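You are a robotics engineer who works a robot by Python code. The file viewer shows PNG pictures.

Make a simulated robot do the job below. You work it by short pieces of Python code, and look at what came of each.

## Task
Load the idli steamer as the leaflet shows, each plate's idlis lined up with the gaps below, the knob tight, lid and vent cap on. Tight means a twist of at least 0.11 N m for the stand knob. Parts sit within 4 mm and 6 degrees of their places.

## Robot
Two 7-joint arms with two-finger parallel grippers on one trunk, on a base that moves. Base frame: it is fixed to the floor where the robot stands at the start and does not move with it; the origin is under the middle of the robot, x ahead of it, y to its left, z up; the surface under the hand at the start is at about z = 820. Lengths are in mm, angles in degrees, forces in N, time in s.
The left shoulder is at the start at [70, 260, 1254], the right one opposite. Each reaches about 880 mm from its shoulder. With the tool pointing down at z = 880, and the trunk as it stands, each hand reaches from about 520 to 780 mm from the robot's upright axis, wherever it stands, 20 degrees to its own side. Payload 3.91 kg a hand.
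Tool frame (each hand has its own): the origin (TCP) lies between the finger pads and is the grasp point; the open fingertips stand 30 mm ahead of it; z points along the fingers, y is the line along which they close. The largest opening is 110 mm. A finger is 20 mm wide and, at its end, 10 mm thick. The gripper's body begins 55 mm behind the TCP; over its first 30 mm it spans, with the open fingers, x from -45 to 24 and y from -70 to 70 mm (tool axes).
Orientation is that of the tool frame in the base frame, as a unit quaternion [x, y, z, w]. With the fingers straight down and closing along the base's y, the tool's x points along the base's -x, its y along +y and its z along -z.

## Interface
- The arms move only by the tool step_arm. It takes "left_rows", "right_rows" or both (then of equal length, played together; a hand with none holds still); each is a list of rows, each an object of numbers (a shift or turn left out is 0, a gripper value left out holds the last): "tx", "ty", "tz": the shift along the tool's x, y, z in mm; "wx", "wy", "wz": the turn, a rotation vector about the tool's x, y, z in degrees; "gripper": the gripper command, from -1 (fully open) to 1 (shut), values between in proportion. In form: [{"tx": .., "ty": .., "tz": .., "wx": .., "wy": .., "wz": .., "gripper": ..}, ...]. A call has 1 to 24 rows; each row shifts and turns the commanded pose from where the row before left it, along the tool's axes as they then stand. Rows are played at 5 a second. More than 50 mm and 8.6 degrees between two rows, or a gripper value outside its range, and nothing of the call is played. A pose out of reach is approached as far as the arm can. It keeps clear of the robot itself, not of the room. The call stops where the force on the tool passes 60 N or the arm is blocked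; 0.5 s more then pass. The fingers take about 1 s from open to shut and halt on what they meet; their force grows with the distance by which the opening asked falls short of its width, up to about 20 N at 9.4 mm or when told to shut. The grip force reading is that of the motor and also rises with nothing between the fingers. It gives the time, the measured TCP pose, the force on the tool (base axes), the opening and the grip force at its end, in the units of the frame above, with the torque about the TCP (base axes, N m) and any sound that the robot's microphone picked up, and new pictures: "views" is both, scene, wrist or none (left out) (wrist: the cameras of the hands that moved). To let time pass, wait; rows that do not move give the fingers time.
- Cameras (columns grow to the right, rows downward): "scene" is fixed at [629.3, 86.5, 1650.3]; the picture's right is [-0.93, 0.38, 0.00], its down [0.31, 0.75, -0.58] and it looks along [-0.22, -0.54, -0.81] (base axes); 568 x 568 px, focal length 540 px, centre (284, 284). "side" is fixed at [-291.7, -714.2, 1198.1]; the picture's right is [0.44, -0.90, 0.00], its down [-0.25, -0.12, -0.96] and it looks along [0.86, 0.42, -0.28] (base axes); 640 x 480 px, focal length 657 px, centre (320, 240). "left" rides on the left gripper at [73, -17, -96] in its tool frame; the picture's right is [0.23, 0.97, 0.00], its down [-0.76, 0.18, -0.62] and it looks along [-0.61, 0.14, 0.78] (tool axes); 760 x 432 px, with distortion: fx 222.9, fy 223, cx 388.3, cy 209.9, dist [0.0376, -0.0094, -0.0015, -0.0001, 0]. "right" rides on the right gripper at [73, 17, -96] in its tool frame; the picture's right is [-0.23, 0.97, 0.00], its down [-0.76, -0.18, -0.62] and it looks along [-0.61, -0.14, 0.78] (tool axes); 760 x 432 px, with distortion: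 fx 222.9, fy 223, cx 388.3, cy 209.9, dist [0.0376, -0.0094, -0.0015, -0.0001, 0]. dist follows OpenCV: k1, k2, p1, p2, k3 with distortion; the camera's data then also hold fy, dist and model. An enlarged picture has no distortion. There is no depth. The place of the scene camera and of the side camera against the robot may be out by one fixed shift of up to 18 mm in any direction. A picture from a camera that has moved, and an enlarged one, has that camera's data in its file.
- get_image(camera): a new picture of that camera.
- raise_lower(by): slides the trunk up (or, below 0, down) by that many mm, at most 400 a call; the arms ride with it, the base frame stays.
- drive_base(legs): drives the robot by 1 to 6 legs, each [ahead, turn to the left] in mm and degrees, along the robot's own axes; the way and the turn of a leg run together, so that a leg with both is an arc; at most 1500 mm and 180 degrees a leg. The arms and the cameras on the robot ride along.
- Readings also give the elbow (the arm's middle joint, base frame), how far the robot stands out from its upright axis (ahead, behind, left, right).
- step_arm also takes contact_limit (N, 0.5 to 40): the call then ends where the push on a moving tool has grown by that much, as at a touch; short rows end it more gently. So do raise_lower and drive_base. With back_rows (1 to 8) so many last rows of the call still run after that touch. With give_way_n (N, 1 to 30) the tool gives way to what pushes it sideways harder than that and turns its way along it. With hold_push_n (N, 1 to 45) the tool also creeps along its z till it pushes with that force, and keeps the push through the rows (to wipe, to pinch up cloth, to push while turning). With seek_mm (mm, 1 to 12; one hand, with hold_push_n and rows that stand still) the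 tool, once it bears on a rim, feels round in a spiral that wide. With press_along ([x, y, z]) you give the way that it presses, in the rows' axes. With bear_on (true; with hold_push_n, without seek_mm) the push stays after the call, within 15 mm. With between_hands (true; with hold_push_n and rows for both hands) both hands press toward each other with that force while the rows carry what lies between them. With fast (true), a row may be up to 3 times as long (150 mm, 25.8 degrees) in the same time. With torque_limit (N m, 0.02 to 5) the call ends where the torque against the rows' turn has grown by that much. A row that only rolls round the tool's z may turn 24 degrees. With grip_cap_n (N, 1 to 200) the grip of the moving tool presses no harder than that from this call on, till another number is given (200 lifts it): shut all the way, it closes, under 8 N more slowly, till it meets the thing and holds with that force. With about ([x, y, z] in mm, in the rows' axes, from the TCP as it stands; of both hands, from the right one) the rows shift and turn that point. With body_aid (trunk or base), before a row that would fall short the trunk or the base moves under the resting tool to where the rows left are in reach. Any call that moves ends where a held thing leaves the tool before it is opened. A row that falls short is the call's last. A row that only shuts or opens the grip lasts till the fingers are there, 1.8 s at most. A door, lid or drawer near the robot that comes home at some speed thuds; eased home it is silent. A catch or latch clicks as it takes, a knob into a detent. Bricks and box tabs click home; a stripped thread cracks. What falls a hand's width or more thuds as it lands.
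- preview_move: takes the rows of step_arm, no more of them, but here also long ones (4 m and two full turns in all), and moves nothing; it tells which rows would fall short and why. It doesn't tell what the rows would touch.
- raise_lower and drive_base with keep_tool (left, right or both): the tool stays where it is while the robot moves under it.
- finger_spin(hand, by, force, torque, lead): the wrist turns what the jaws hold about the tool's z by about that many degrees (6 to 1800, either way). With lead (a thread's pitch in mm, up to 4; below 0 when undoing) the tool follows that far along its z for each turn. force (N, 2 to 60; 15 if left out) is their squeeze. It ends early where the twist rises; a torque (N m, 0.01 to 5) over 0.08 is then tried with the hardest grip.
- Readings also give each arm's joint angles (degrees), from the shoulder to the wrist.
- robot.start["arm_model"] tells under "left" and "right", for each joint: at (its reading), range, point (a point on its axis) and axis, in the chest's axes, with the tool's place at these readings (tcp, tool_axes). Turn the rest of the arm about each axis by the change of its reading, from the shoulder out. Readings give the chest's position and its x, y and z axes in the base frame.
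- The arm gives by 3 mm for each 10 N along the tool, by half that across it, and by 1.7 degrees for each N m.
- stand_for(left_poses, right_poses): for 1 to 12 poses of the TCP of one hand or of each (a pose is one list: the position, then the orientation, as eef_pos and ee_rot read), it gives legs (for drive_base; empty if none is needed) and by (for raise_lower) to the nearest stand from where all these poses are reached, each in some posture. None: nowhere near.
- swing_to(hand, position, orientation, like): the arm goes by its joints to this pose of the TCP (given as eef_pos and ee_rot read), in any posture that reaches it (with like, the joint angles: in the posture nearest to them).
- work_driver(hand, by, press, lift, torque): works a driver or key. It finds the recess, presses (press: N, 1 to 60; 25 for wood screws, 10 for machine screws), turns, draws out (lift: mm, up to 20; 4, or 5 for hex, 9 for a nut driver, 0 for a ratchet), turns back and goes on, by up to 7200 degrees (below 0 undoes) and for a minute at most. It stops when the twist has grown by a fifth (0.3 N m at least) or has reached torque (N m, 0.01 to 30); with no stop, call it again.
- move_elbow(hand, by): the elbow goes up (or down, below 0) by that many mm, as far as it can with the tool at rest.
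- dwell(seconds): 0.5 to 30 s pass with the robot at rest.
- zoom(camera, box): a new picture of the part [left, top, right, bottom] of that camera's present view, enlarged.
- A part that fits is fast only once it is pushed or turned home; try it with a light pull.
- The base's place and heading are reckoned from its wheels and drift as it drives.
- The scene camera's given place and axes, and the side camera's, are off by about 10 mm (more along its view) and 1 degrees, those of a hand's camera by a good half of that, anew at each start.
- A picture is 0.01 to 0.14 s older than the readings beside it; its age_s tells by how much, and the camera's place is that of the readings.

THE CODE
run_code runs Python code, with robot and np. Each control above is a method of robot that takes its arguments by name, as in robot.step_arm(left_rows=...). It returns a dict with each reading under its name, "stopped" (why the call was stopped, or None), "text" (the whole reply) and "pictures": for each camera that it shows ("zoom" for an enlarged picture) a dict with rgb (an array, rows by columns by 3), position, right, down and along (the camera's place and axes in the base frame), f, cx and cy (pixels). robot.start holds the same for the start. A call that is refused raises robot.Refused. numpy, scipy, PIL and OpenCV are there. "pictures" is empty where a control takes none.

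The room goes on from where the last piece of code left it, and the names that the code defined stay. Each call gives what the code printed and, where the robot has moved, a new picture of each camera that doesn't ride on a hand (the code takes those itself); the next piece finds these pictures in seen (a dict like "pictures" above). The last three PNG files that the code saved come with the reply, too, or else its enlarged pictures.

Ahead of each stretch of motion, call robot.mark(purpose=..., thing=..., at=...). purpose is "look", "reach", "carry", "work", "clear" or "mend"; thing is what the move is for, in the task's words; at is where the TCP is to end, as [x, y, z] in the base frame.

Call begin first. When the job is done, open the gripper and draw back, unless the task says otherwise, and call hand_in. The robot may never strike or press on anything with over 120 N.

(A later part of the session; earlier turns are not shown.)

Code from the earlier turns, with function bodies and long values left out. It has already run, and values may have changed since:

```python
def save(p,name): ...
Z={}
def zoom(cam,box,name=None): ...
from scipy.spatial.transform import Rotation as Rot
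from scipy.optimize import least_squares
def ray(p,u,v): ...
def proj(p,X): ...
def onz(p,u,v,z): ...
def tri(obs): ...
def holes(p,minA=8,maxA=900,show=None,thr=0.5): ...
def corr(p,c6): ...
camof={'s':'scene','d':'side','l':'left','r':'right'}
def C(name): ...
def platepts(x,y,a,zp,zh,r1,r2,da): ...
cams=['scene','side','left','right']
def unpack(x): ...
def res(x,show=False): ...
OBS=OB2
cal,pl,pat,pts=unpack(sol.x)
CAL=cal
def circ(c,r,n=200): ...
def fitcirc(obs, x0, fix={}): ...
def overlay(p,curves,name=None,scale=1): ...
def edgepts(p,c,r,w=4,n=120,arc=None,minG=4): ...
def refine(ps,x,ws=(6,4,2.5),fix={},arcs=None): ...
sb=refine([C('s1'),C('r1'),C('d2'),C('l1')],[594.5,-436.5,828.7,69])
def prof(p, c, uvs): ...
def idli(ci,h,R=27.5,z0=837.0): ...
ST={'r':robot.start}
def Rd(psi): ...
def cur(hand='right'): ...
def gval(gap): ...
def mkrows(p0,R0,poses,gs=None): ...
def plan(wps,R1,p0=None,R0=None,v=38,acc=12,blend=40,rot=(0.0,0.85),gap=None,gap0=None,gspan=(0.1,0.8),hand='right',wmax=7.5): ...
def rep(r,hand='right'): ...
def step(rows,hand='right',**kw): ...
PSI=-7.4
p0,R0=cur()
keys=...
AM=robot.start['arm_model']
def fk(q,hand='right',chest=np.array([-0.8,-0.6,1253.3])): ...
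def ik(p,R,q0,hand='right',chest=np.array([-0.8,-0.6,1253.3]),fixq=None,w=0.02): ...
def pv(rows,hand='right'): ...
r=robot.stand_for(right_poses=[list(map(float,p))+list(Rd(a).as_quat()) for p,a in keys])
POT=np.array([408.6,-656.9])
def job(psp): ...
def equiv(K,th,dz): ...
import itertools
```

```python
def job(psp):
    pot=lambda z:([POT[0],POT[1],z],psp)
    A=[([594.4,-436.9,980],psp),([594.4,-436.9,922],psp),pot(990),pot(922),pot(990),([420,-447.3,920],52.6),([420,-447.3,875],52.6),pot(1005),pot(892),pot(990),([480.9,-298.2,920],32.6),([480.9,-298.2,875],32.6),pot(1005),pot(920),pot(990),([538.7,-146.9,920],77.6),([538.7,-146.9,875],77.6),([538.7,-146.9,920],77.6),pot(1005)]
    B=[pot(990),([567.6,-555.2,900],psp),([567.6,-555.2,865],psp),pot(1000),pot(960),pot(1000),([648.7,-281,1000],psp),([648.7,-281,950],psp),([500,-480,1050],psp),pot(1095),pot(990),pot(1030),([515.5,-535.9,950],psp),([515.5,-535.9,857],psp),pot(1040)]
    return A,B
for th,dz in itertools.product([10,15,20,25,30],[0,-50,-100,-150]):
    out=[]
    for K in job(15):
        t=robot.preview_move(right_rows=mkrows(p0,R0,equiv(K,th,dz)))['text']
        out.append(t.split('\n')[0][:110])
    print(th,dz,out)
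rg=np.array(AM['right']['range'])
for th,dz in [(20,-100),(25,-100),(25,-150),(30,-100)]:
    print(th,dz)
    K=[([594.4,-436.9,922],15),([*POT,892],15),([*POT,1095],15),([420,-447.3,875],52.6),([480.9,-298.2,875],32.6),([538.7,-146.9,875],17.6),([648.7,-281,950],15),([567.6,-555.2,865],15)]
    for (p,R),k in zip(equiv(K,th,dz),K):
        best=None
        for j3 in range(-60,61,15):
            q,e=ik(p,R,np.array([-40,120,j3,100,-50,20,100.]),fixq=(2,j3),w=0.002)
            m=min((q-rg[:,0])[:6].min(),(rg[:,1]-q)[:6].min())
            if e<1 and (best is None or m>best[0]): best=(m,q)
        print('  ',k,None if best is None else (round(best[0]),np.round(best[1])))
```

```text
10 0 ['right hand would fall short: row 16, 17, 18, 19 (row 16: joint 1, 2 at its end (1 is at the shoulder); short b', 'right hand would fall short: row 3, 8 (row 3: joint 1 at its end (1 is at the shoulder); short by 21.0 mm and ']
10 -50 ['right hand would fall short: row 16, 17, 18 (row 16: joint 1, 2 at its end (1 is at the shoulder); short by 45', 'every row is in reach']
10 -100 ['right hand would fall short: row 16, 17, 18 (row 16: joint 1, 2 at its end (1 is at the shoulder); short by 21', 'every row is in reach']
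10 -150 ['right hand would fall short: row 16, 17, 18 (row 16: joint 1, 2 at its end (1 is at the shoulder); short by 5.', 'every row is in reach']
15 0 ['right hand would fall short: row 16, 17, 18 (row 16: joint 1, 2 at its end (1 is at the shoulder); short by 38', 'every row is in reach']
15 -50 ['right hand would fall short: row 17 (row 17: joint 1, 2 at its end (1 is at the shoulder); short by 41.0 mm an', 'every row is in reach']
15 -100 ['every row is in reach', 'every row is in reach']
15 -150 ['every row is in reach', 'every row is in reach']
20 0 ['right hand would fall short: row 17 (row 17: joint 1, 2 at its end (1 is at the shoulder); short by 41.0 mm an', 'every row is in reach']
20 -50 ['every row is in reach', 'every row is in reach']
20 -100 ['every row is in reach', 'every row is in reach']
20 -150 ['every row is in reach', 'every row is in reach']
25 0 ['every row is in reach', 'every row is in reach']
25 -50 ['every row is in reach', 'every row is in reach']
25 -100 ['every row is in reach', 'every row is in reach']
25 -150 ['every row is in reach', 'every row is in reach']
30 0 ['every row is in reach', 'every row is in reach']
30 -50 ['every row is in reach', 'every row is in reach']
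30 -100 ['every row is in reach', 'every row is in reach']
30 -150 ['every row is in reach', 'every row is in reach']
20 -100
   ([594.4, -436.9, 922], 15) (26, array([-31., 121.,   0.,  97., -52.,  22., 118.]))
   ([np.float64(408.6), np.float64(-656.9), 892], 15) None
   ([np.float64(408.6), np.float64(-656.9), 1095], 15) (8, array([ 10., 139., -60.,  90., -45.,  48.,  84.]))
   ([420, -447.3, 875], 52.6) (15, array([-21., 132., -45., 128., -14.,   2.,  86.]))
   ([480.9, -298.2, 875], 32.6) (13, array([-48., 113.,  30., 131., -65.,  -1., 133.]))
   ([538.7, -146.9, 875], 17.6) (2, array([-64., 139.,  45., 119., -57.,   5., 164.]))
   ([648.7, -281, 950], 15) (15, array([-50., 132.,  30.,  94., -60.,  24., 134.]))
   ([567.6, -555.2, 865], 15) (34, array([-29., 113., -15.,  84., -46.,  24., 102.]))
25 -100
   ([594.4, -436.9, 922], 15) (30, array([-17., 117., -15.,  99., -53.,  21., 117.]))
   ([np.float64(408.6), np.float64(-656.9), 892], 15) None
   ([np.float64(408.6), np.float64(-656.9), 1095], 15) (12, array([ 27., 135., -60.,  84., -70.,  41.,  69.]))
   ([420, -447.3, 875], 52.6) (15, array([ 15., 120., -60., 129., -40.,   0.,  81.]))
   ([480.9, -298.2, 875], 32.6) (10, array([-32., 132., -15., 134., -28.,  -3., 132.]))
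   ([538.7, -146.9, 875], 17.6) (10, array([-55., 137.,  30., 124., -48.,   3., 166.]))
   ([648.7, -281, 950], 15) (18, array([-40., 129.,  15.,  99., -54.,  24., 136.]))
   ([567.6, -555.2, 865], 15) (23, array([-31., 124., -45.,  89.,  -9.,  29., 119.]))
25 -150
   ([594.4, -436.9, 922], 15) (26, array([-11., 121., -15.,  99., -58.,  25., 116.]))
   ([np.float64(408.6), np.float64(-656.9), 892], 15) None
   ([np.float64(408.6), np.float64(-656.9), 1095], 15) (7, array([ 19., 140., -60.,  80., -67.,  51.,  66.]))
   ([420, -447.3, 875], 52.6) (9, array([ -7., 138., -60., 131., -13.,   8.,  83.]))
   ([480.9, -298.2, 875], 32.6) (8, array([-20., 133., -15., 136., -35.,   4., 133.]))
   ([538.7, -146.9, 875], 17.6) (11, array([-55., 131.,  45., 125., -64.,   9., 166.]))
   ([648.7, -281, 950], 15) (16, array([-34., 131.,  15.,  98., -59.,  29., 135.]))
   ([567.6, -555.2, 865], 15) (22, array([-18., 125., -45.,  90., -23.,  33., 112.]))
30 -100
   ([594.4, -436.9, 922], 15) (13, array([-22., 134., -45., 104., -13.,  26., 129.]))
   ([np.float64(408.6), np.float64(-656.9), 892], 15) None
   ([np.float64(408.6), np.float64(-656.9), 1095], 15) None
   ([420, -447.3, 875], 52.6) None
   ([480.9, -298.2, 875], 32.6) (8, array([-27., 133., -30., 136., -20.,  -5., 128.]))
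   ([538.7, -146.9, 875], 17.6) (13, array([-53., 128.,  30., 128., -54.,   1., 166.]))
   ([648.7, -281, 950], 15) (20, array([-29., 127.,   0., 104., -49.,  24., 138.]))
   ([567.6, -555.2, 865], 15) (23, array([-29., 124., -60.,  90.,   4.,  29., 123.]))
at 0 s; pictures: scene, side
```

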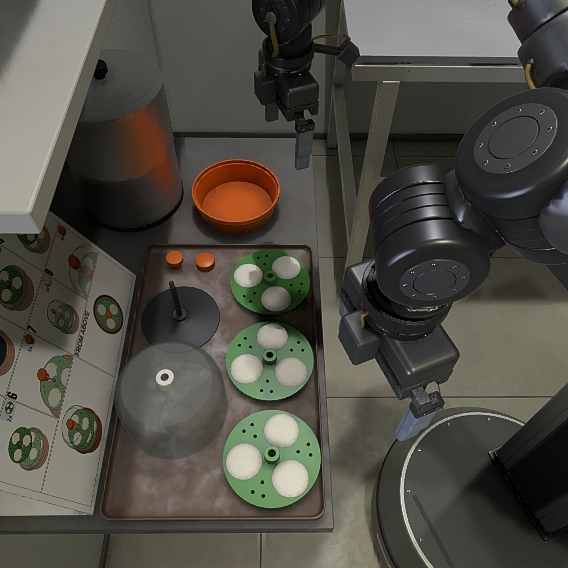

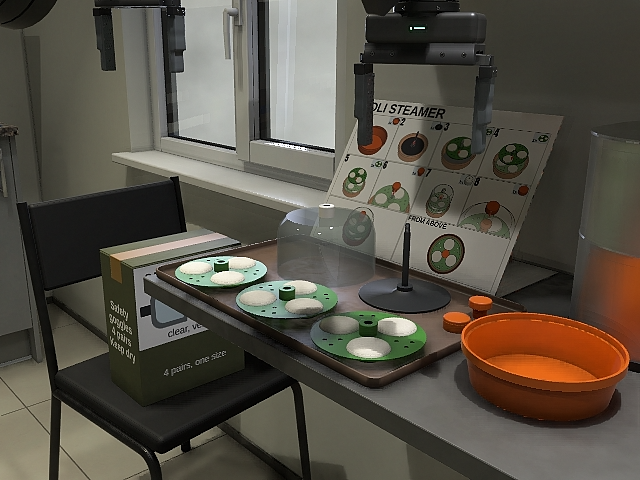

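```python
rng=np.random.default_rng(0)
for th,dz in [(22,-100),(25,-100),(25,-60)]:
    print(th,dz)
    K=[([*POT,892],52.6),([*POT,960],52.6),([*POT,1095],52.6),([538.7,-146.9,875],77.6)]
    for (p,R),k in zip(equiv(K,th,dz),K):
        sols=[]
        for j3 in range(-105,61,15):
            for q0 in ([0,100,j3,80,-40,20,40.],[20,110,j3,80,0,20,40.],[-50,130,j3,110,-50,10,100.]):
                q,e=ik(p,R,np.array(q0),fixq=(2,j3),w=0.002)
                if e<1:
                    sols.append((min((q-rg[:,0])[:6].min(),(rg[:,1]-q)[:6].min()),q)); break
        sols.sort(key=lambda s:-s[0])
        print('  ',np.round(k[0]),[(round(s[0]),np.round(s[1])) for s in sols[:2]])
    for K in job(52.6): print(robot.preview_move(right_rows=mkrows(p0,R0,equiv(K,th,dz)))['text'].split('\n')[0])
```

```text
22 -100
   [ 409. -657.  892.] []
   [ 409. -657.  960.] [(16, array([  4., 131., -75.,  96., -19.,  35.,  59.])), (13, array([-36., 134., -90.,  94.,  44.,  31.,  85.]))]
   [ 409. -657. 1095.] [(9, array([ 16., 138., -60.,  88., -55.,  46.,  40.])), (5, array([ -30.,  142., -105.,   87.,   61.,   44.,   96.]))]
   [ 539. -147.  875.] [(4, array([-57., 143.,  30., 121., -45.,   5., 106.])), (4, array([  98.,   51., -105.,  119.,  -80.,    0.,  102.]))]
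every row is in reach
every row is in reach
25 -100
   [ 409. -657.  892.] []
   [ 409. -657.  960.] [(21, array([ 36., 126., -75.,  92., -57.,  27.,  41.])), (15, array([-15., 132., -90.,  96.,  18.,  35.,  73.]))]
   [ 409. -657. 1095.] [(12, array([ 27., 135., -60.,  84., -70.,  41.,  32.])), (5, array([ -21.,  142., -105.,   88.,   48.,   48.,   89.]))]
   [ 539. -147.  875.] [(10, array([-55., 137.,  30., 124., -48.,   3., 106.])), (3, array([  98.,   56., -105.,  122.,  -81.,   -0.,  103.]))]
every row is in reach
every row is in reach
25 -60
   [ 409. -657.  892.] [(30, array([ 39., 117., -90.,  91., -42.,  20.,  45.]))]
   [ 409. -657.  960.] [(20, array([-28., 127., -90.,  94.,  32.,  29.,  79.]))]
   [ 409. -657. 1095.] [(9, array([ -27.,  138., -105.,   90.,   52.,   41.,   89.])), (8, array([ 13., 139., -75.,  93., -33.,  45.,  50.]))]
   [ 539. -147.  875.] [(6, array([  92.,   56., -105.,  120.,  -78.,   -6.,  101.])), (4, array([-62., 138.,  30., 121., -46.,  -1., 105.]))]
every row is in reach
every row is in reach
at 0 s; pictures: scene, side
```

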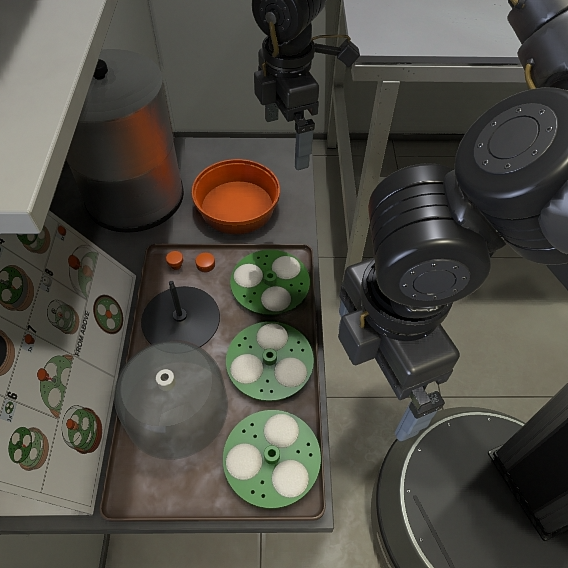

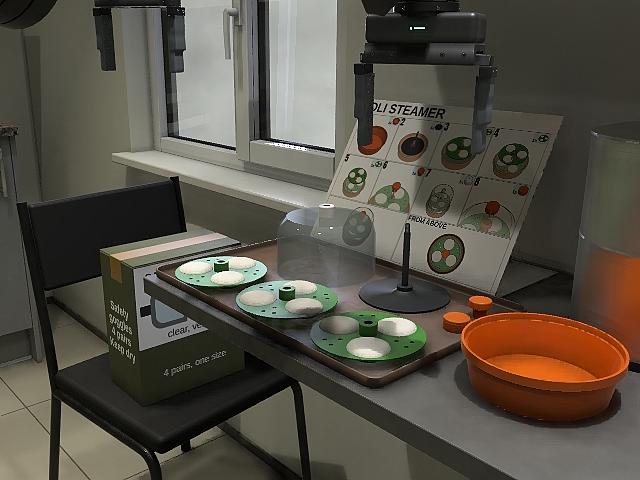

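```python
robot.mark(purpose='reach',thing='stand',at=[594.4,-436.9,925])
r=rep(robot.raise_lower(by=-90))
r=rep(robot.drive_base(legs=[[0,25]]))
print(r['text'])
R_=robot.get_image(camera='right')['pictures']['right']; save(R_,'a.png')
```

```text
t 1.7 pos [ 361.7 -518.8 1024. ] rpy [0. 0. 0.] gap 109.8 grip 0.1 F [-0.8, 0.8, -0.2] T [0.01, -0.01, 0.0] stop None
   q [-11.3, 119.2, 8.3, 119.7, -71.2, 22.3, 128.5] elbow [135.0, -587.4, 1340.8] chest [-0.5, 0.9, 1164.5] []
t 3.8 pos [ 545.4 -319.2 1023.9] rpy [ 0.    0.   24.82] gap 109.8 grip 0.1 F [-0.6, -0.4, -0.5] T [0.02, 0.01, 0.02] stop None
   q [-11.2, 119.1, 8.2, 119.9, -71.2, 22.3, 128.6] elbow [372.2, -478.9, 1342.1] chest [0.9, 1.4, 1164.5] []
clock: 3.8
left_eef_pos: [443.2, 110.0, 1087.7]
left_ee_rot: [-0.214, 0.977, 0.0, 0.0]
left_wrist_force: [-0.1, 0.4, 0.4]
left_ft_torque: [-0.02, -0.01, 0.03]
left_finger_gap: 109.9
left_grip_force: 0.1
left_joint angles: [139.8, -15.5, -122.7, 89.6, -40.0, 47.8, -157.1]
left_elbow: [228.5, 253.0, 1428.5]
right_eef_pos: [545.4, -319.2, 1023.9]
right_ee_rot: [-0.215, 0.977, 0.0, 0.0]
right_wrist_force: [-0.6, -0.4, -0.5]
right_ft_torque: [0.02, 0.01, 0.02]
right_finger_gap: 109.8
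right_grip_force: 0.1
right_joint angles: [-11.2, 119.1, 8.2, 119.9, -71.2, 22.3, 128.6]
right_elbow: [372.2, -478.9, 1342.1]
trunk travel left (down, up): [-675.0, 265.0]
robot x, y, heading: [1.1, 1.8, 24.9]
stands out: [502.0, 284.0, 330.0, 671.0]
chest position: [0.9, 1.4, 1164.5]
chest axes: [[0.9081, 0.4187, -0.0004], [-0.4187, 0.9081, -0.0002], [0.0002, 0.0004, 1.0]]
at 4 s; pictures: scene, side, a.png
```

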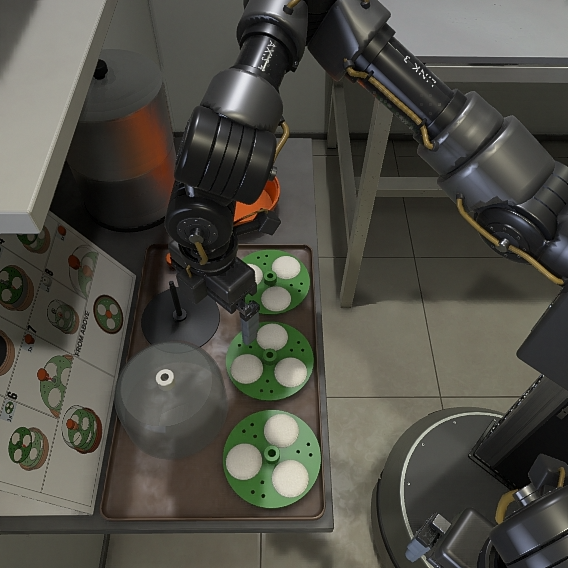

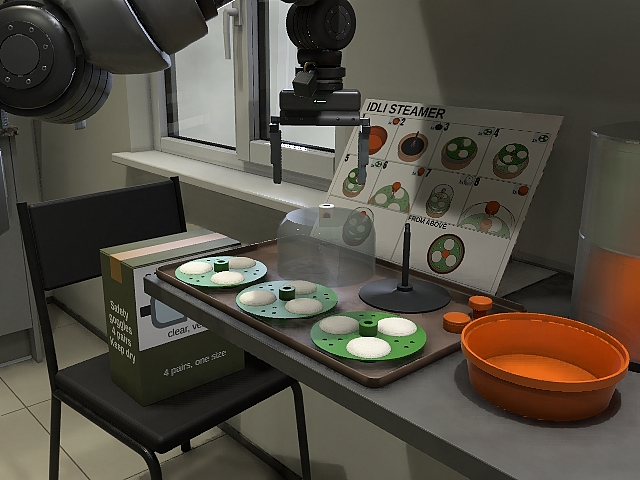

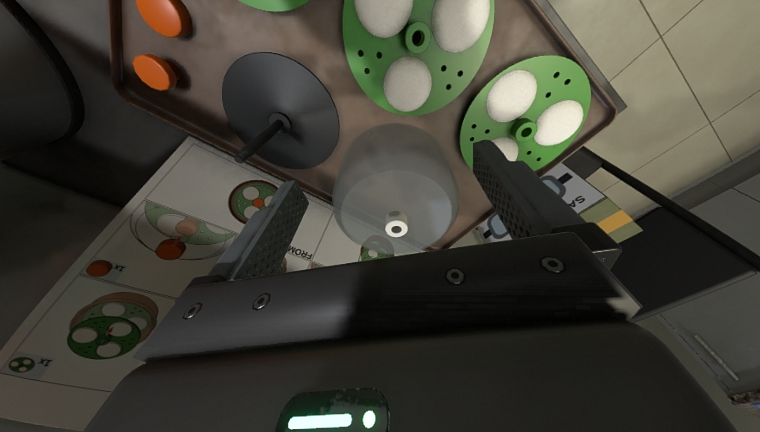

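```python
Rst=ST['r']
zoom('right',[330,0,610,170],'r3'); zoom('right',[120,0,460,250],'r4'); zoom('side',[255,100,385,195],'d11')
WP=np.vstack([platepts(*p,*pat) for p in pl])
def match(p,P,tol=12,maxA=1200):
    H=np.array(holes(p,maxA=maxA))[:,:2]+0.5
    uv=proj(p,P); D=np.linalg.norm(H[:,None]-uv[None],axis=2); out=[]
    for i in range(len(H)):
        j=D[i].argmin()
        if D[i,j]<tol and D[:,j].argmin()==i: out.append((j,H[i],H[i]-uv[j]))
    return out
for k in ['r3','r4']:
    for j,h,e in match(C(k),WP): print(k,j,h,e)
overlay(C('r4'),[circ([*pts['vent']],6),circ(pts['vent'],12.9),circ(pts['tip'],3.5),circ(sb[0],sb[0][3]),circ([594.5,-436.9,841.4],12),circ(pts['knob'],15)],'a.png',2)
p,R=cur()
def fingers(p,R,gap,z=30):
    out=[]
    for s in (1,-1):
        c=np.array([[-10,s*gap/2,z],[10,s*gap/2,z],[10,s*(gap/2+10),z],[-10,s*(gap/2+10),z],[-10,s*gap/2,z]])
        L=[np.linspace(c[i],c[i+1],20) for i in range(4)]+[np.linspace(c[i],c[i]-[0,0,30],20) for i in range(2)]
        out.append(p+R.apply(np.vstack(L)))
    return out
overlay(C('d11'),fingers(p,R,110),'b.png',2);
```

```text
r3 14 [315.93 169.84] [ -1.48 -10.04]
r3 15 [358.78 183.39] [-1.14 -9.4 ]
r3 28 [603.43 190.68] [ 0.52 -6.66]
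r3 29 [630.73 208.81] [ 0.37 -6.04]
r3 16 [329.05 216.95] [-1.6  -8.91]
r3 27 [583.44 240.73] [-0.18 -6.03]
r3 23 [395.47 318.18] [-1.82 -6.39]
r3 20 [530.1  335.05] [-1.05 -5.48]
r3 21 [429.9  331.53] [-1.67 -5.93]
r3 22 [390.72 351.19] [-2.19 -5.85]
r3 24 [537.26 387.44] [-1.71 -4.12]
r3 25 [562.07 404.49] [-1.88 -3.65]
r4 10 [600.25  63.35] [-1.1  -9.27]
r4 13 [499.49  89.06] [-2.63 -8.95]
r4 11 [531.95  92.14] [-2.38 -8.54]
r4 14 [644.97 114.9 ] [-1.04 -6.92]
r4 12 [510.5 119. ] [-2.73 -8.21]
r4 15 [674.16 124.15] [-0.68 -6.42]
r4 16 [653.7  146.92] [-1.29 -6.09]
r4 23 [698.93 215.48] [-1.27 -4.47]
r4 21 [722.15 224.72] [-1.28 -3.97]
r4 22 [695.83 238.15] [-1.38 -3.82]
at 4 s; pictures: d11.png, a.png, b.png
```

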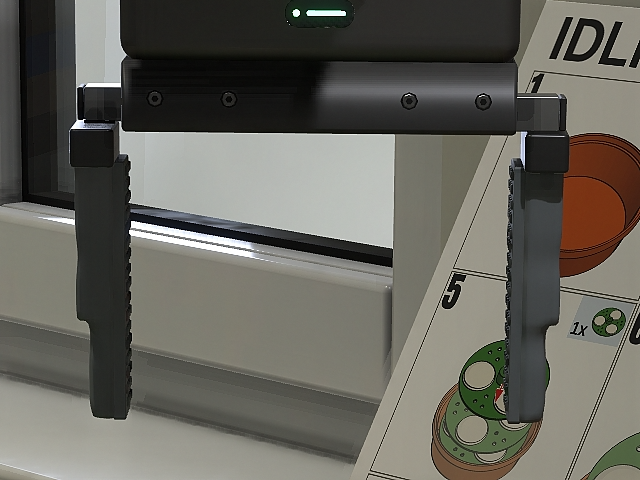

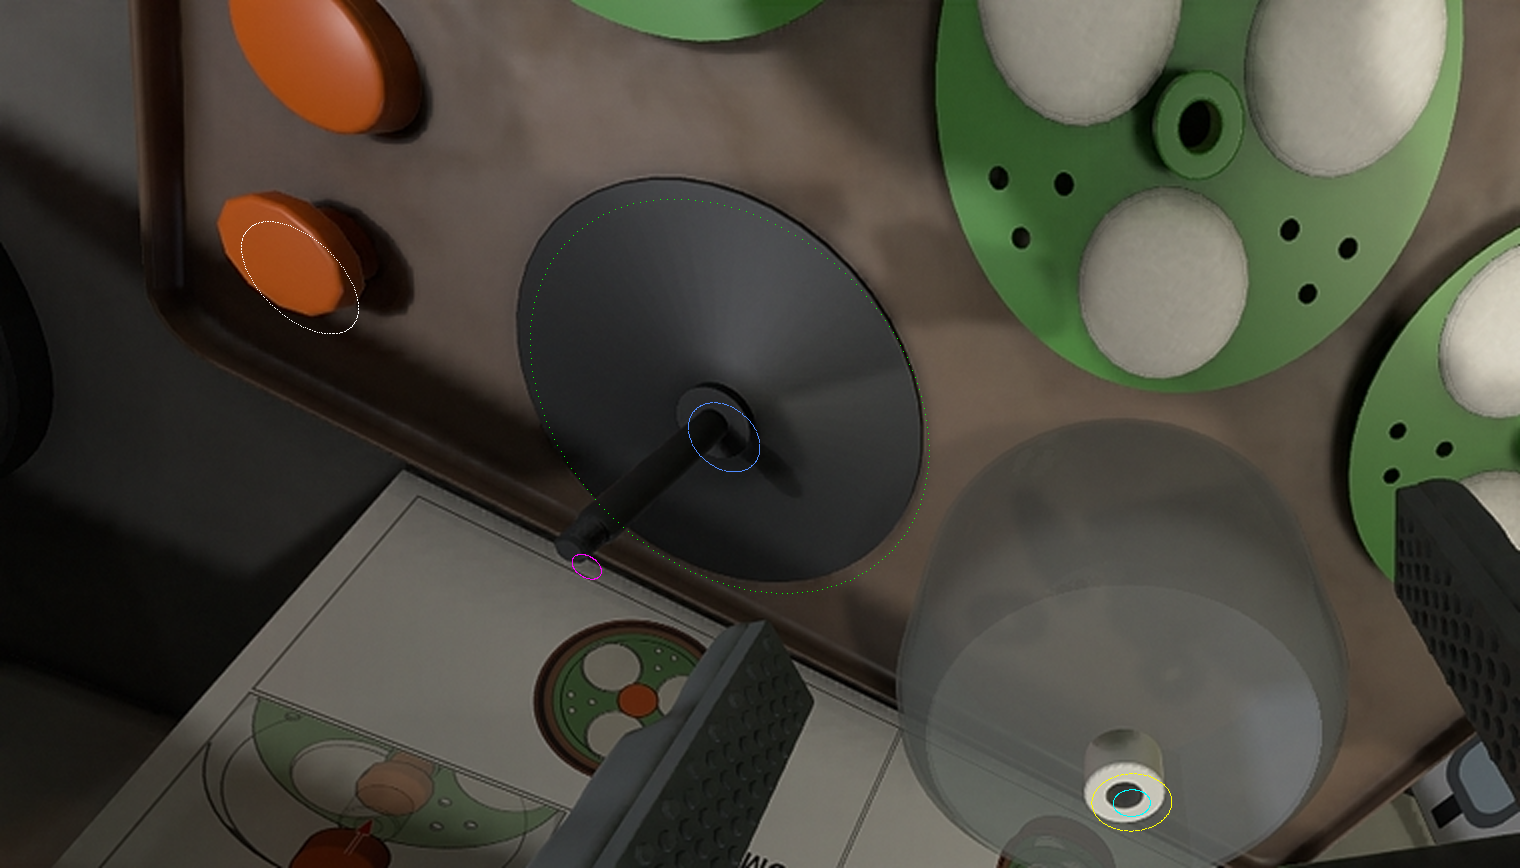

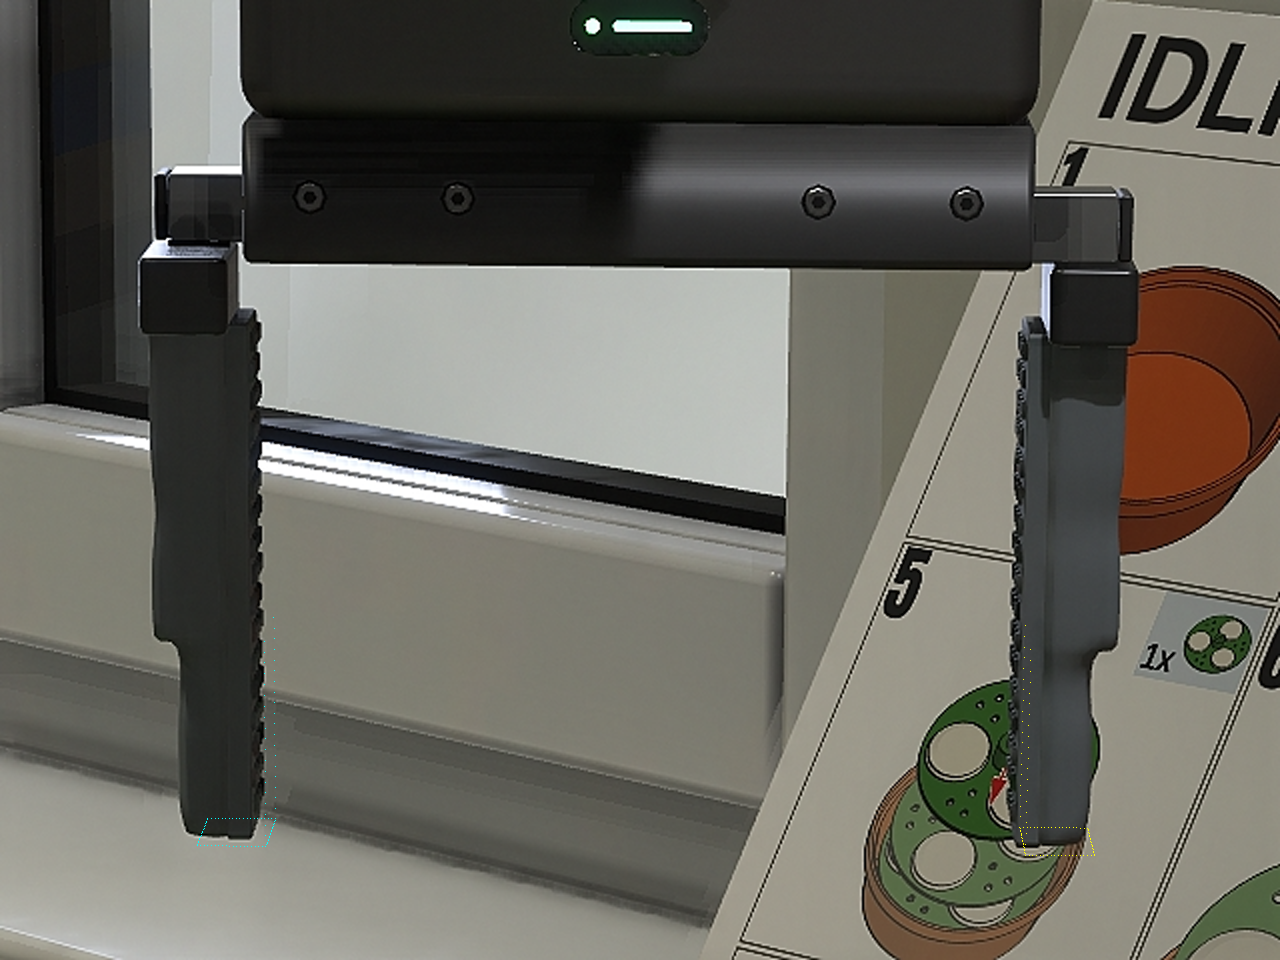

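```python
zoom('right',[170,280,290,330],'rs1'); zoom('right',[440,245,570,295],'rs2'); zoom('scene',[195,265,285,355],'s7')
print({a:b for a,b in Z['rs1'].items() if a!='rgb'})
```

```text
{'position': array([ 473. , -334.9, 1119.9]), 'right': array([-0.2 ,  0.98,  0.  ]), 'down': array([0.77, 0.16, 0.62]), 'along': array([ 0.61,  0.13, -0.78]), 'f': 1466.9, 'cx': 1397.7, 'cy': -398.3, 'age_s': 0.04}
at 4 s; pictures: rs1.png, rs2.png, s7.png
```

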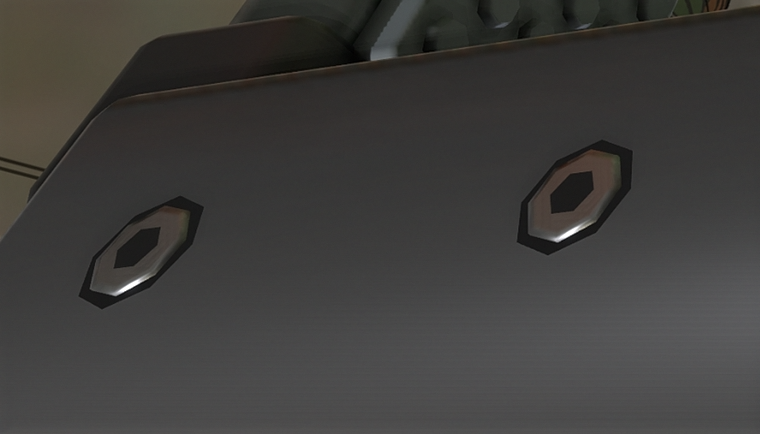

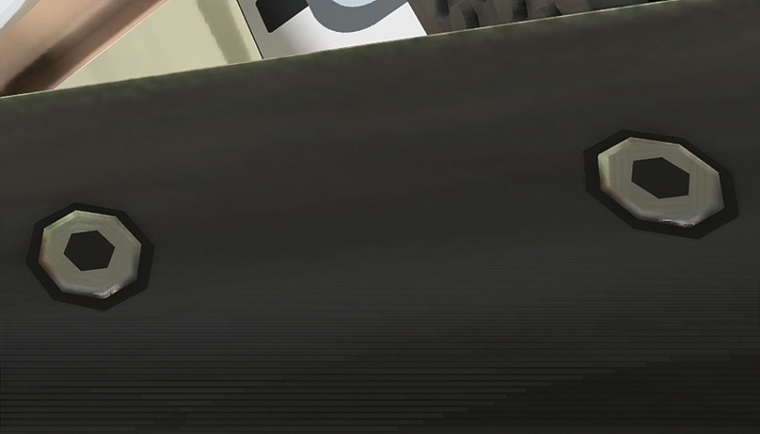

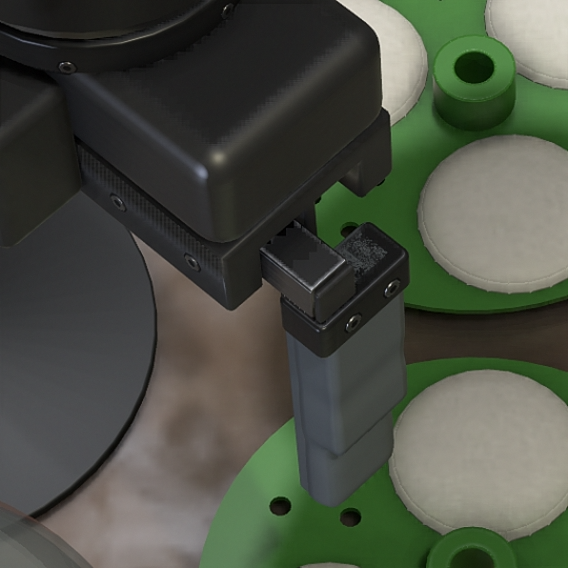

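```python
STN={0:(np.array(robot.start['right_eef_pos'],float),Rot.from_quat(robot.start['right_ee_rot']),109.8),1:(*cur(),109.8)}
STOF={k:0 for k in ['r1','r2','rf1','rf2','s6','d6']}; STOF.update({k:1 for k in ['r3','r4','rs1','rs2','s7','d11']})
O3=[o for o in OBS if o[1][0]!='fix' and not (o[0]=='d4' and o[1][1]==24)]
O3+=[o for o in OBS if o[0]=='lf1' and o[1][0]=='fix']
for k in ['r3','r4']:
    for j,h,e in match(C(k),WP): O3.append((k,('pl',j),h,0.6))
O3+=[('r4',('pt','vent'),np.array([562.3,397.5]),0.8),('r4',('pt','tip'),np.array([285.5,274]),1.5)]
A=np.array
def scr(sx,k): return ('g',('scr',sx,k))
O3+=[('d6',scr(1,2),A([139.5,116.5]),.8),('d6',scr(1,1),A([206.5,117]),.8),('d6',scr(1,-1),A([379,119]),.8),('d6',scr(1,-2),A([453,120]),.8),
('d11',scr(1,2),A([155,99]),.8),('d11',scr(1,1),A([229,99.5]),.8),('d11',scr(1,-1),A([409,101]),.8),('d11',scr(1,-2),A([483.5,102]),.8),
('rs1',scr(1,-2),A([137.5,247]),2),('rs1',scr(1,-1),A([572,191.5]),2),('rs2',scr(1,1),A([89.5,251]),2),('rs2',scr(1,2),A([660.5,177.5]),2),
('s7',scr(-1,1),A([118,204]),1.5),('s7',scr(-1,2),A([191,263]),1.5),('s6',scr(-1,1),A([181.5,86.5]),1.5),('s6',scr(-1,2),A([218.5,143.5]),1.5),
('s7',('g',('fs',-1,1)),A([353,323]),1),('s7',('g',('fs',1,1)),A([393,289]),1),('s6',('g',('fs',-1,1)),A([339,252]),1),('s6',('g',('fs',1,1)),A([385,241]),1),
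('s6',('g',('tip',1,9)),A([335,499]),4),('s6',('g',('tip',-1,1)),A([143,196]),3),('s7',('g',('tip',1,9)),A([361,485]),4),
('d6',('g',('tip',1,1)),A([130,429]),3),('d6',('g',('tip',-1,9)),A([516,457]),3),('d11',('g',('tip',1,1)),A([128,415]),4),('d11',('g',('tip',-1,1)),A([510,420]),4),
('rf1',('g',('tip',-1,1)),A([389,296]),8),('rf2',('g',('tip',1,1)),A([205,182]),8)]
PAR=dict(scene=CAL['scene'].copy(),side=CAL['side'].copy(),left=CAL['left'].copy(),right=CAL['right'].copy(),pl=pl.ravel().copy(),pat=pat.copy(),B=np.zeros(3),scr=A([24,26,47,-64.]),fs=A([6,16,-45.]),tipz=A([30.]))
for k,v in pts.items(): PAR['pt_'+k]=v.copy()
def delta(P,s):
    # true tool pose of station s
    p,R,g=STN[s]; n=P['st%d'%s]
    if s>0:
        RB=Rot.from_euler('z',P['B'][2],degrees=True); p=RB.apply(p)+[P['B'][0],P['B'][1],0]; R=RB*R
    return p+n[:3],Rot.from_rotvec(n[3:],degrees=True)*R
def camP(P,k):
    p=Z[k]
    if k[0]=='r':
        s=STOF[k]; pt,Rt=delta(P,s); D=Rt*STN[s][1].inv()
        p=dict(p); p['position']=pt+D.apply(A(p['position'])-STN[s][0])
        for a in ['right','down','along']: p[a]=D.apply(p[a])
    return corr(p,P[camof[k[0]]])
def gpt(P,j,gap):
    if j[0]=='scr': return A([j[1]*P['scr'][0],np.sign(j[2])*P['scr'][abs(j[2])],P['scr'][3]])
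    if j[0]=='fs': return A([j[1]*P['fs'][0],j[2]*(gap/2+P['fs'][1]),P['fs'][2]])
    if j[0]=='tip': return A([0,j[1]*(gap/2+j[2]),P['tipz'][0]])
def resid(P,show=False):
    W=np.vstack([platepts(*p,*P['pat']) for p in P['pl'].reshape(3,3)])
    by={}
    for o in O3: by.setdefault(o[0],[]).append(o)
    r=[]
    for k,L in by.items():
        c=camP(P,k); X=[]
        if k in STOF: pt,Rt=delta(P,STOF[k]); Rt=Rt.as_matrix()
        for _,(ty,j),uv,s in L:
            X.append(W[j] if ty=='pl' else P['pt_'+j] if ty=='pt' else j if ty=='fix' else pt+Rt@gpt(P,j,STN[STOF[k]][2]))
        e=proj(c,A(X))-A([o[2] for o in L]); en=e/A([o[3] for o in L])[:,None]
        if show:
            for o,a,b in zip(L,e,en):
                if np.abs(b).max()>1.7: print(k,o[1],a)
        r.append(en.ravel())
    for c in cams: r.append(P[c]/([10,10,14,.7,.7,.7] if c in('scene','side') else [3,3,4,.4,.4,.4]))
    for s in STN: r.append(P['st%d'%s]/[.6,.6,.6,.1,.1,.1])
    r.append(P['B']/[4,4,.5]); r.append((P['tipz']-30)/0.3)
    return np.concatenate(r)
def solve():
    global PAR,CAL,WP,pl,pat
    for s in STN: PAR.setdefault('st%d'%s,np.zeros(6))
    ks=list(PAR); ix=np.cumsum([0]+[len(PAR[k]) for k in ks])
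    un=lambda x:{k:x[ix[i]:ix[i+1]] for i,k in enumerate(ks)}
    s=least_squares(lambda x:resid(un(x)),np.concatenate([PAR[k] for k in ks]),loss='soft_l1',max_nfev=25,x_scale='jac')
    PAR=un(s.x); sd=un(np.sqrt(np.diag(np.linalg.pinv(s.jac.T@s.jac)))); resid(PAR,True)
    CAL={c:PAR[c] for c in cams}; pl=PAR['pl'].reshape(3,3); pat=PAR['pat']; WP=np.vstack([platepts(*p,*pat) for p in pl])
    for k in ks: print(k,PAR[k],'+-',sd[k])
def C(k): return camP(PAR,k)
import time; t=time.time(); solve(); print(time.time()-t)
print(delta(PAR,1)[0]-STN[1][0])
```

```text
d6 ('g', ('tip', -1, 9)) [-6.01  1.02]
scene [-1.15  9.22  2.02 -0.12  1.18  0.09] +- [2.16 1.35 2.47 0.07 0.13 0.14]
side [ 4.35 13.65 -2.96 -0.37  0.24 -0.48] +- [2.16 0.97 2.41 0.04 0.16 0.06]
left [ 1.55  4.24  1.92  0.34 -0.12 -0.39] +- [1.25 1.42 1.26 0.2  0.17 0.12]
right [ 4.42  0.68  0.77 -0.36 -0.03 -0.32] +- [0.18 0.43 0.63 0.11 0.1  0.07]
pl [ 419.38 -447.89  -97.36  480.2  -298.61  -57.33  537.89 -147.13  -72.33] +- [0.86 0.68 0.17 1.02 0.79 0.17 1.31 1.11 0.17]
pat [836.78 851.8   39.99  57.98   8.03] +- [1.03 1.   0.13 0.18 0.04]
B [2.23 0.5  0.38] +- [1.6  1.64 0.17]
scr [ 23.17  25.23  46.   -64.65] +- [0.34 0.11 0.18 0.59]
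fs [  5.48  16.7  -49.6 ] +- [0.14 0.53 0.77]
tipz [30.03] +- [0.3]
pt_tip [ 593.73 -437.19  937.12] +- [1.17 1.02 1.03]
pt_knob [ 567.3  -555.9   849.38] +- [1.31 1.15 1.23]
pt_cap [ 515.1  -536.57  839.28] +- [1.24 1.05 1.26]
pt_vent [ 648.09 -281.31  935.84] +- [1.34 1.1  0.9 ]
st0 [ 0.37  0.32  0.27  0.01 -0.08 -0.13] +- [0.73 0.7  0.51 0.06 0.1  0.15]
st1 [-0.06 -0.05 -0.32 -0.05  0.11 -0.  ] +- [0.6  0.6  0.54 0.07 0.11 0.1 ]
2.459268093109131
[ 4.25  4.04 -0.32]
at 4 s; pictures: none, as the robot has not moved
```

```python
def w2r(p):
    RB=Rot.from_euler('z',PAR['B'][2],degrees=True); return RB.inv().apply(A(p,float)-[PAR['B'][0],PAR['B'][1],0])
def r2w(p):
    RB=Rot.from_euler('z',PAR['B'][2],degrees=True); return RB.apply(A(p,float))+[PAR['B'][0],PAR['B'][1],0]
def Rw(psi): return Rd(psi-PAR['B'][2])
def ok(rows,hand='right'):
    t=robot.preview_move(**{hand+'_rows':rows})['text'].split('\n')[0]
    if 'every row' not in t: raise Exception(t)
    return rows
def station(names):
    s=max(STN)+1; STN[s]=(*cur(),ST['r']['right_finger_gap']); PAR['st%d'%s]=np.zeros(6)
    for n in names: STOF[n]=s
    return s
def boxat(cam,X,half,asp=1):
    p=corr(robot.start['pictures'][cam],CAL[cam]); u,v=proj(p,X)[0]
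    W,H=(568,568) if cam=='scene' else (640,480)
    hx=half; hy=half*H/W
    u=np.clip(u,hx,W-hx); v=np.clip(v,hy,H-hy)
    return [int(round(u-hx)),int(round(v-hy)),int(round(u+hx)),int(round(v+hy))]
tip=PAR['pt_tip'].copy()
g=w2r([tip[0]+0.2,tip[1],927])
robot.mark(purpose='reach',thing='stand',at=list(map(float,g)))
rows=ok(plan([g+[0,0,68],g],Rw(25),gap=42,blend=35)); print(len(rows))
r=step(rows); print('err',cur()[0]-g)
station(['r5','r6','s8','d12'])
zoom('right',[200,30,560,260],'r5'); zoom('side',boxat('side',[594,-437,945],60),'d12'); zoom('scene',boxat('scene',[594,-437,945],48),'s8')
```

```text
8
t 5.9 pos [ 590.5 -443.8  928.6] rpy [ 0.02  0.11 24.71] gap 41.7 grip 0.0 F [-1.0, 0.3, 0.9] T [0.03, 0.03, 0.02] stop None
   q [-13.7, 110.0, -8.5, 97.8, -64.7, 16.3, 102.4] elbow [374.9, -505.6, 1279.1] chest [0.2, 0.0, 1165.5] []
err [ 1.69 -2.23  1.6 ]
at 6 s; pictures: scene, side, r5.png, d12.png, s8.png
```

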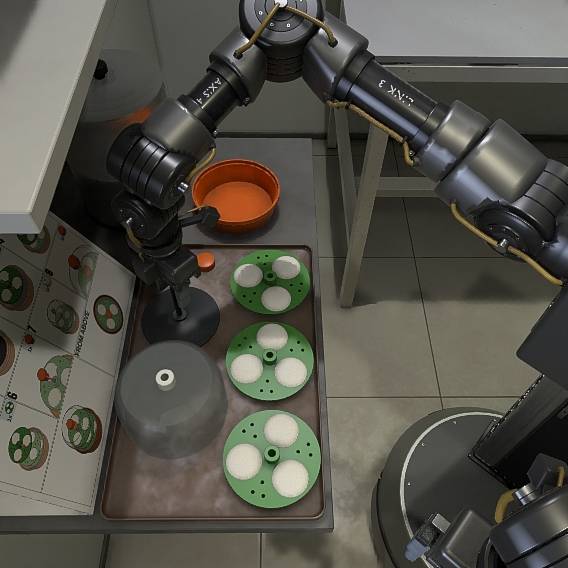

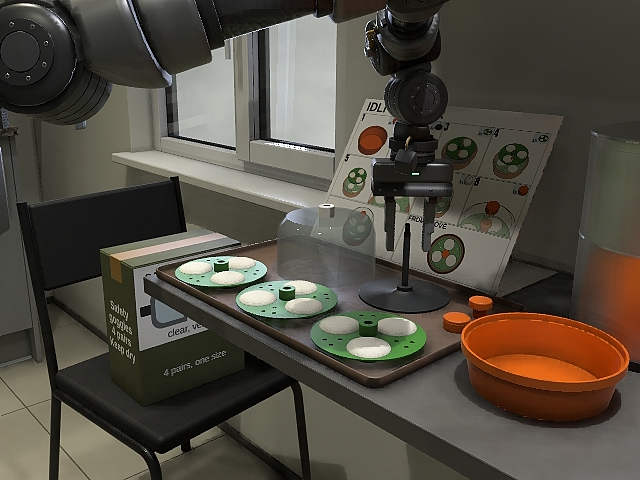

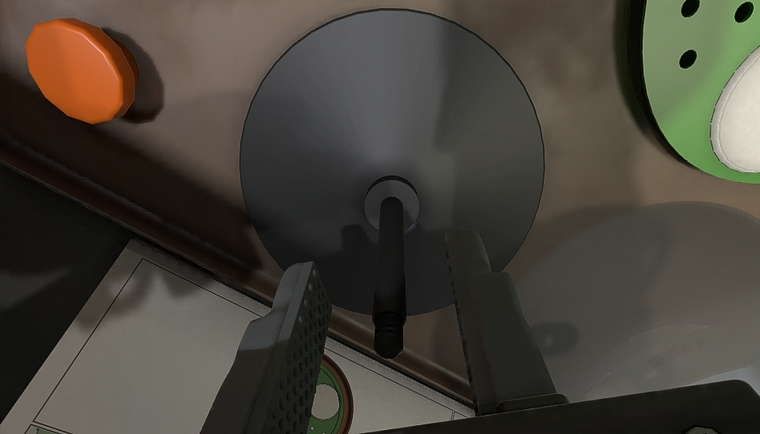

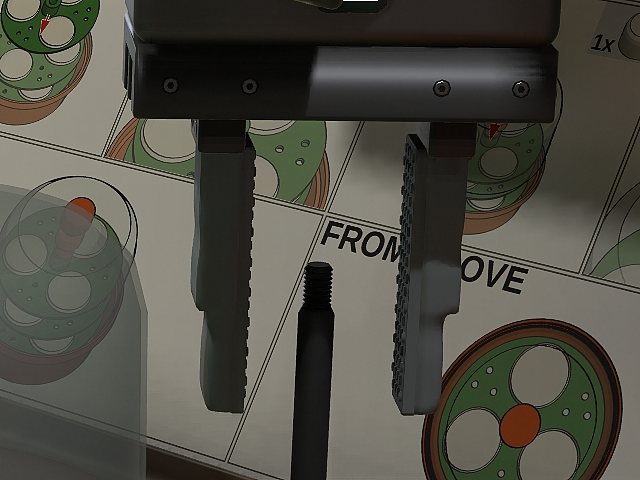

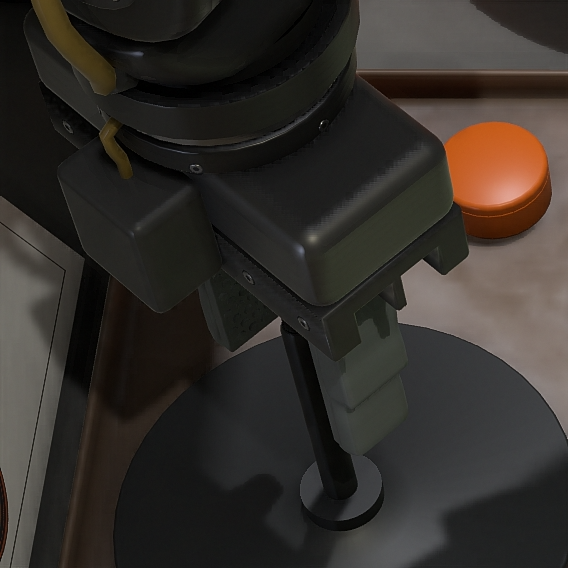

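```python
CMD=[g.copy(),Rw(25)]
PAR['pt_collar']=A([594.3,-437.1,841.5])
O3+=[('d12',scr(1,2),A([171,86]),.8),('d12',scr(1,1),A([250,86.5]),.8),('d12',scr(1,-1),A([442,88.5]),.8),('d12',scr(1,-2),A([521,89.5]),.8),
('s8',scr(-1,1),A([248,277]),1.5),('s8',scr(-1,2),A([303.5,324]),1.5),('s8',scr(-1,-2),A([67.5,127.5]),1.5),
('r5',('pt','tip'),A([389,345]),2),('r5',('pt','collar'),A([391.5,206]),1.5),('s8',('pt','collar'),A([342,488]),1.5),('d2',('pt','collar'),A([219,282]),1),('r4',('pt','collar'),A([357,209]),1.5),('d12',('pt','tip'),A([319,264.5]),1)]
for j,h,e in match(C('r5'),WP,tol=18): print(j,h,e); O3.append(('r5',('pl',j),h,0.8))
solve()
pt,Rt=delta(PAR,2)
print('tool',pt,'cmd',r2w(g),'read',r2w(cur()[0]),'tip in tool',Rt.inv().apply(PAR['pt_tip']-pt))
overlay(C('r5'),fingers(pt,Rt,41.7)+[circ(PAR['pt_collar'],12),circ(PAR['pt_tip'],3.3),circ([*PAR['pt_collar'][:2],828.3],68.7)],'a.png',2)
overlay(C('s8'),fingers(pt,Rt,41.7),'b.png',2);
```

```text
13 [689.99   7.85] [ 2.36 -2.15]
11 [744.11  12.27] [ 3.12 -3.22]
12 [688.06  59.09] [ 2.69 -2.9 ]
d6 ('g', ('tip', -1, 9)) [-6.06  1.24]
r5 ('pt', 'tip') [-4.52  8.08]
scene [ 1.09  8.24  2.28 -0.15  1.05  0.05] +- [1.79 1.25 2.33 0.07 0.11 0.12]
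side [ 6.16 13.03 -2.14 -0.37  0.12 -0.49] +- [1.77 0.95 2.13 0.04 0.13 0.05]
left [ 1.2   4.13  1.47  0.38 -0.06 -0.46] +- [1.24 1.5  1.24 0.2  0.15 0.11]
right [ 4.5   0.94  1.22 -0.4  -0.   -0.33] +- [0.16 0.41 0.58 0.1  0.09 0.07]
pl [ 419.33 -447.93  -97.26  479.8  -298.7   -57.22  537.15 -147.29  -72.23] +- [0.74 0.62 0.14 0.89 0.74 0.14 1.14 1.03 0.14]
pat [837.5  852.5   39.94  57.9    8.02] +- [0.89 0.87 0.12 0.16 0.04]
B [1.14 0.01 0.45] +- [1.33 1.38 0.13]
scr [ 22.7   25.19  45.91 -64.51] +- [0.3  0.09 0.15 0.57]
fs [  5.47  17.05 -50.01] +- [0.16 0.5  0.75]
tipz [29.98] +- [0.3]
pt_tip [ 593.25 -437.    938.06] +- [1.05 0.88 0.83]
pt_knob [ 567.23 -555.56  850.09] +- [1.19 1.02 1.11]
pt_cap [ 515.06 -536.34  840.01] +- [1.12 0.95 1.14]
pt_vent [ 647.37 -281.18  936.44] +- [1.2  1.   0.82]
st0 [ 0.14  0.17  0.61  0.02 -0.01 -0.05] +- [0.6  0.61 0.53 0.06 0.09 0.1 ]
st1 [-0.01 -0.38  0.1  -0.08  0.22  0.02] +- [0.46 0.58 0.48 0.06 0.1  0.09]
st2 [ 0.04  0.38 -0.72 -0.03 -0.25 -0.02] +- [0.46 0.58 0.59 0.08 0.16 0.09]
pt_collar [ 593.33 -436.83  842.1 ] +- [1.06 0.9  0.99]
tool [ 595.13 -438.77  927.88] cmd [ 593.38 -436.94  927.  ] read [ 595.09 -439.16  928.6 ] tip in tool [  0.93   2.39 -10.19]
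at 6 s; pictures: a.png, b.png
```

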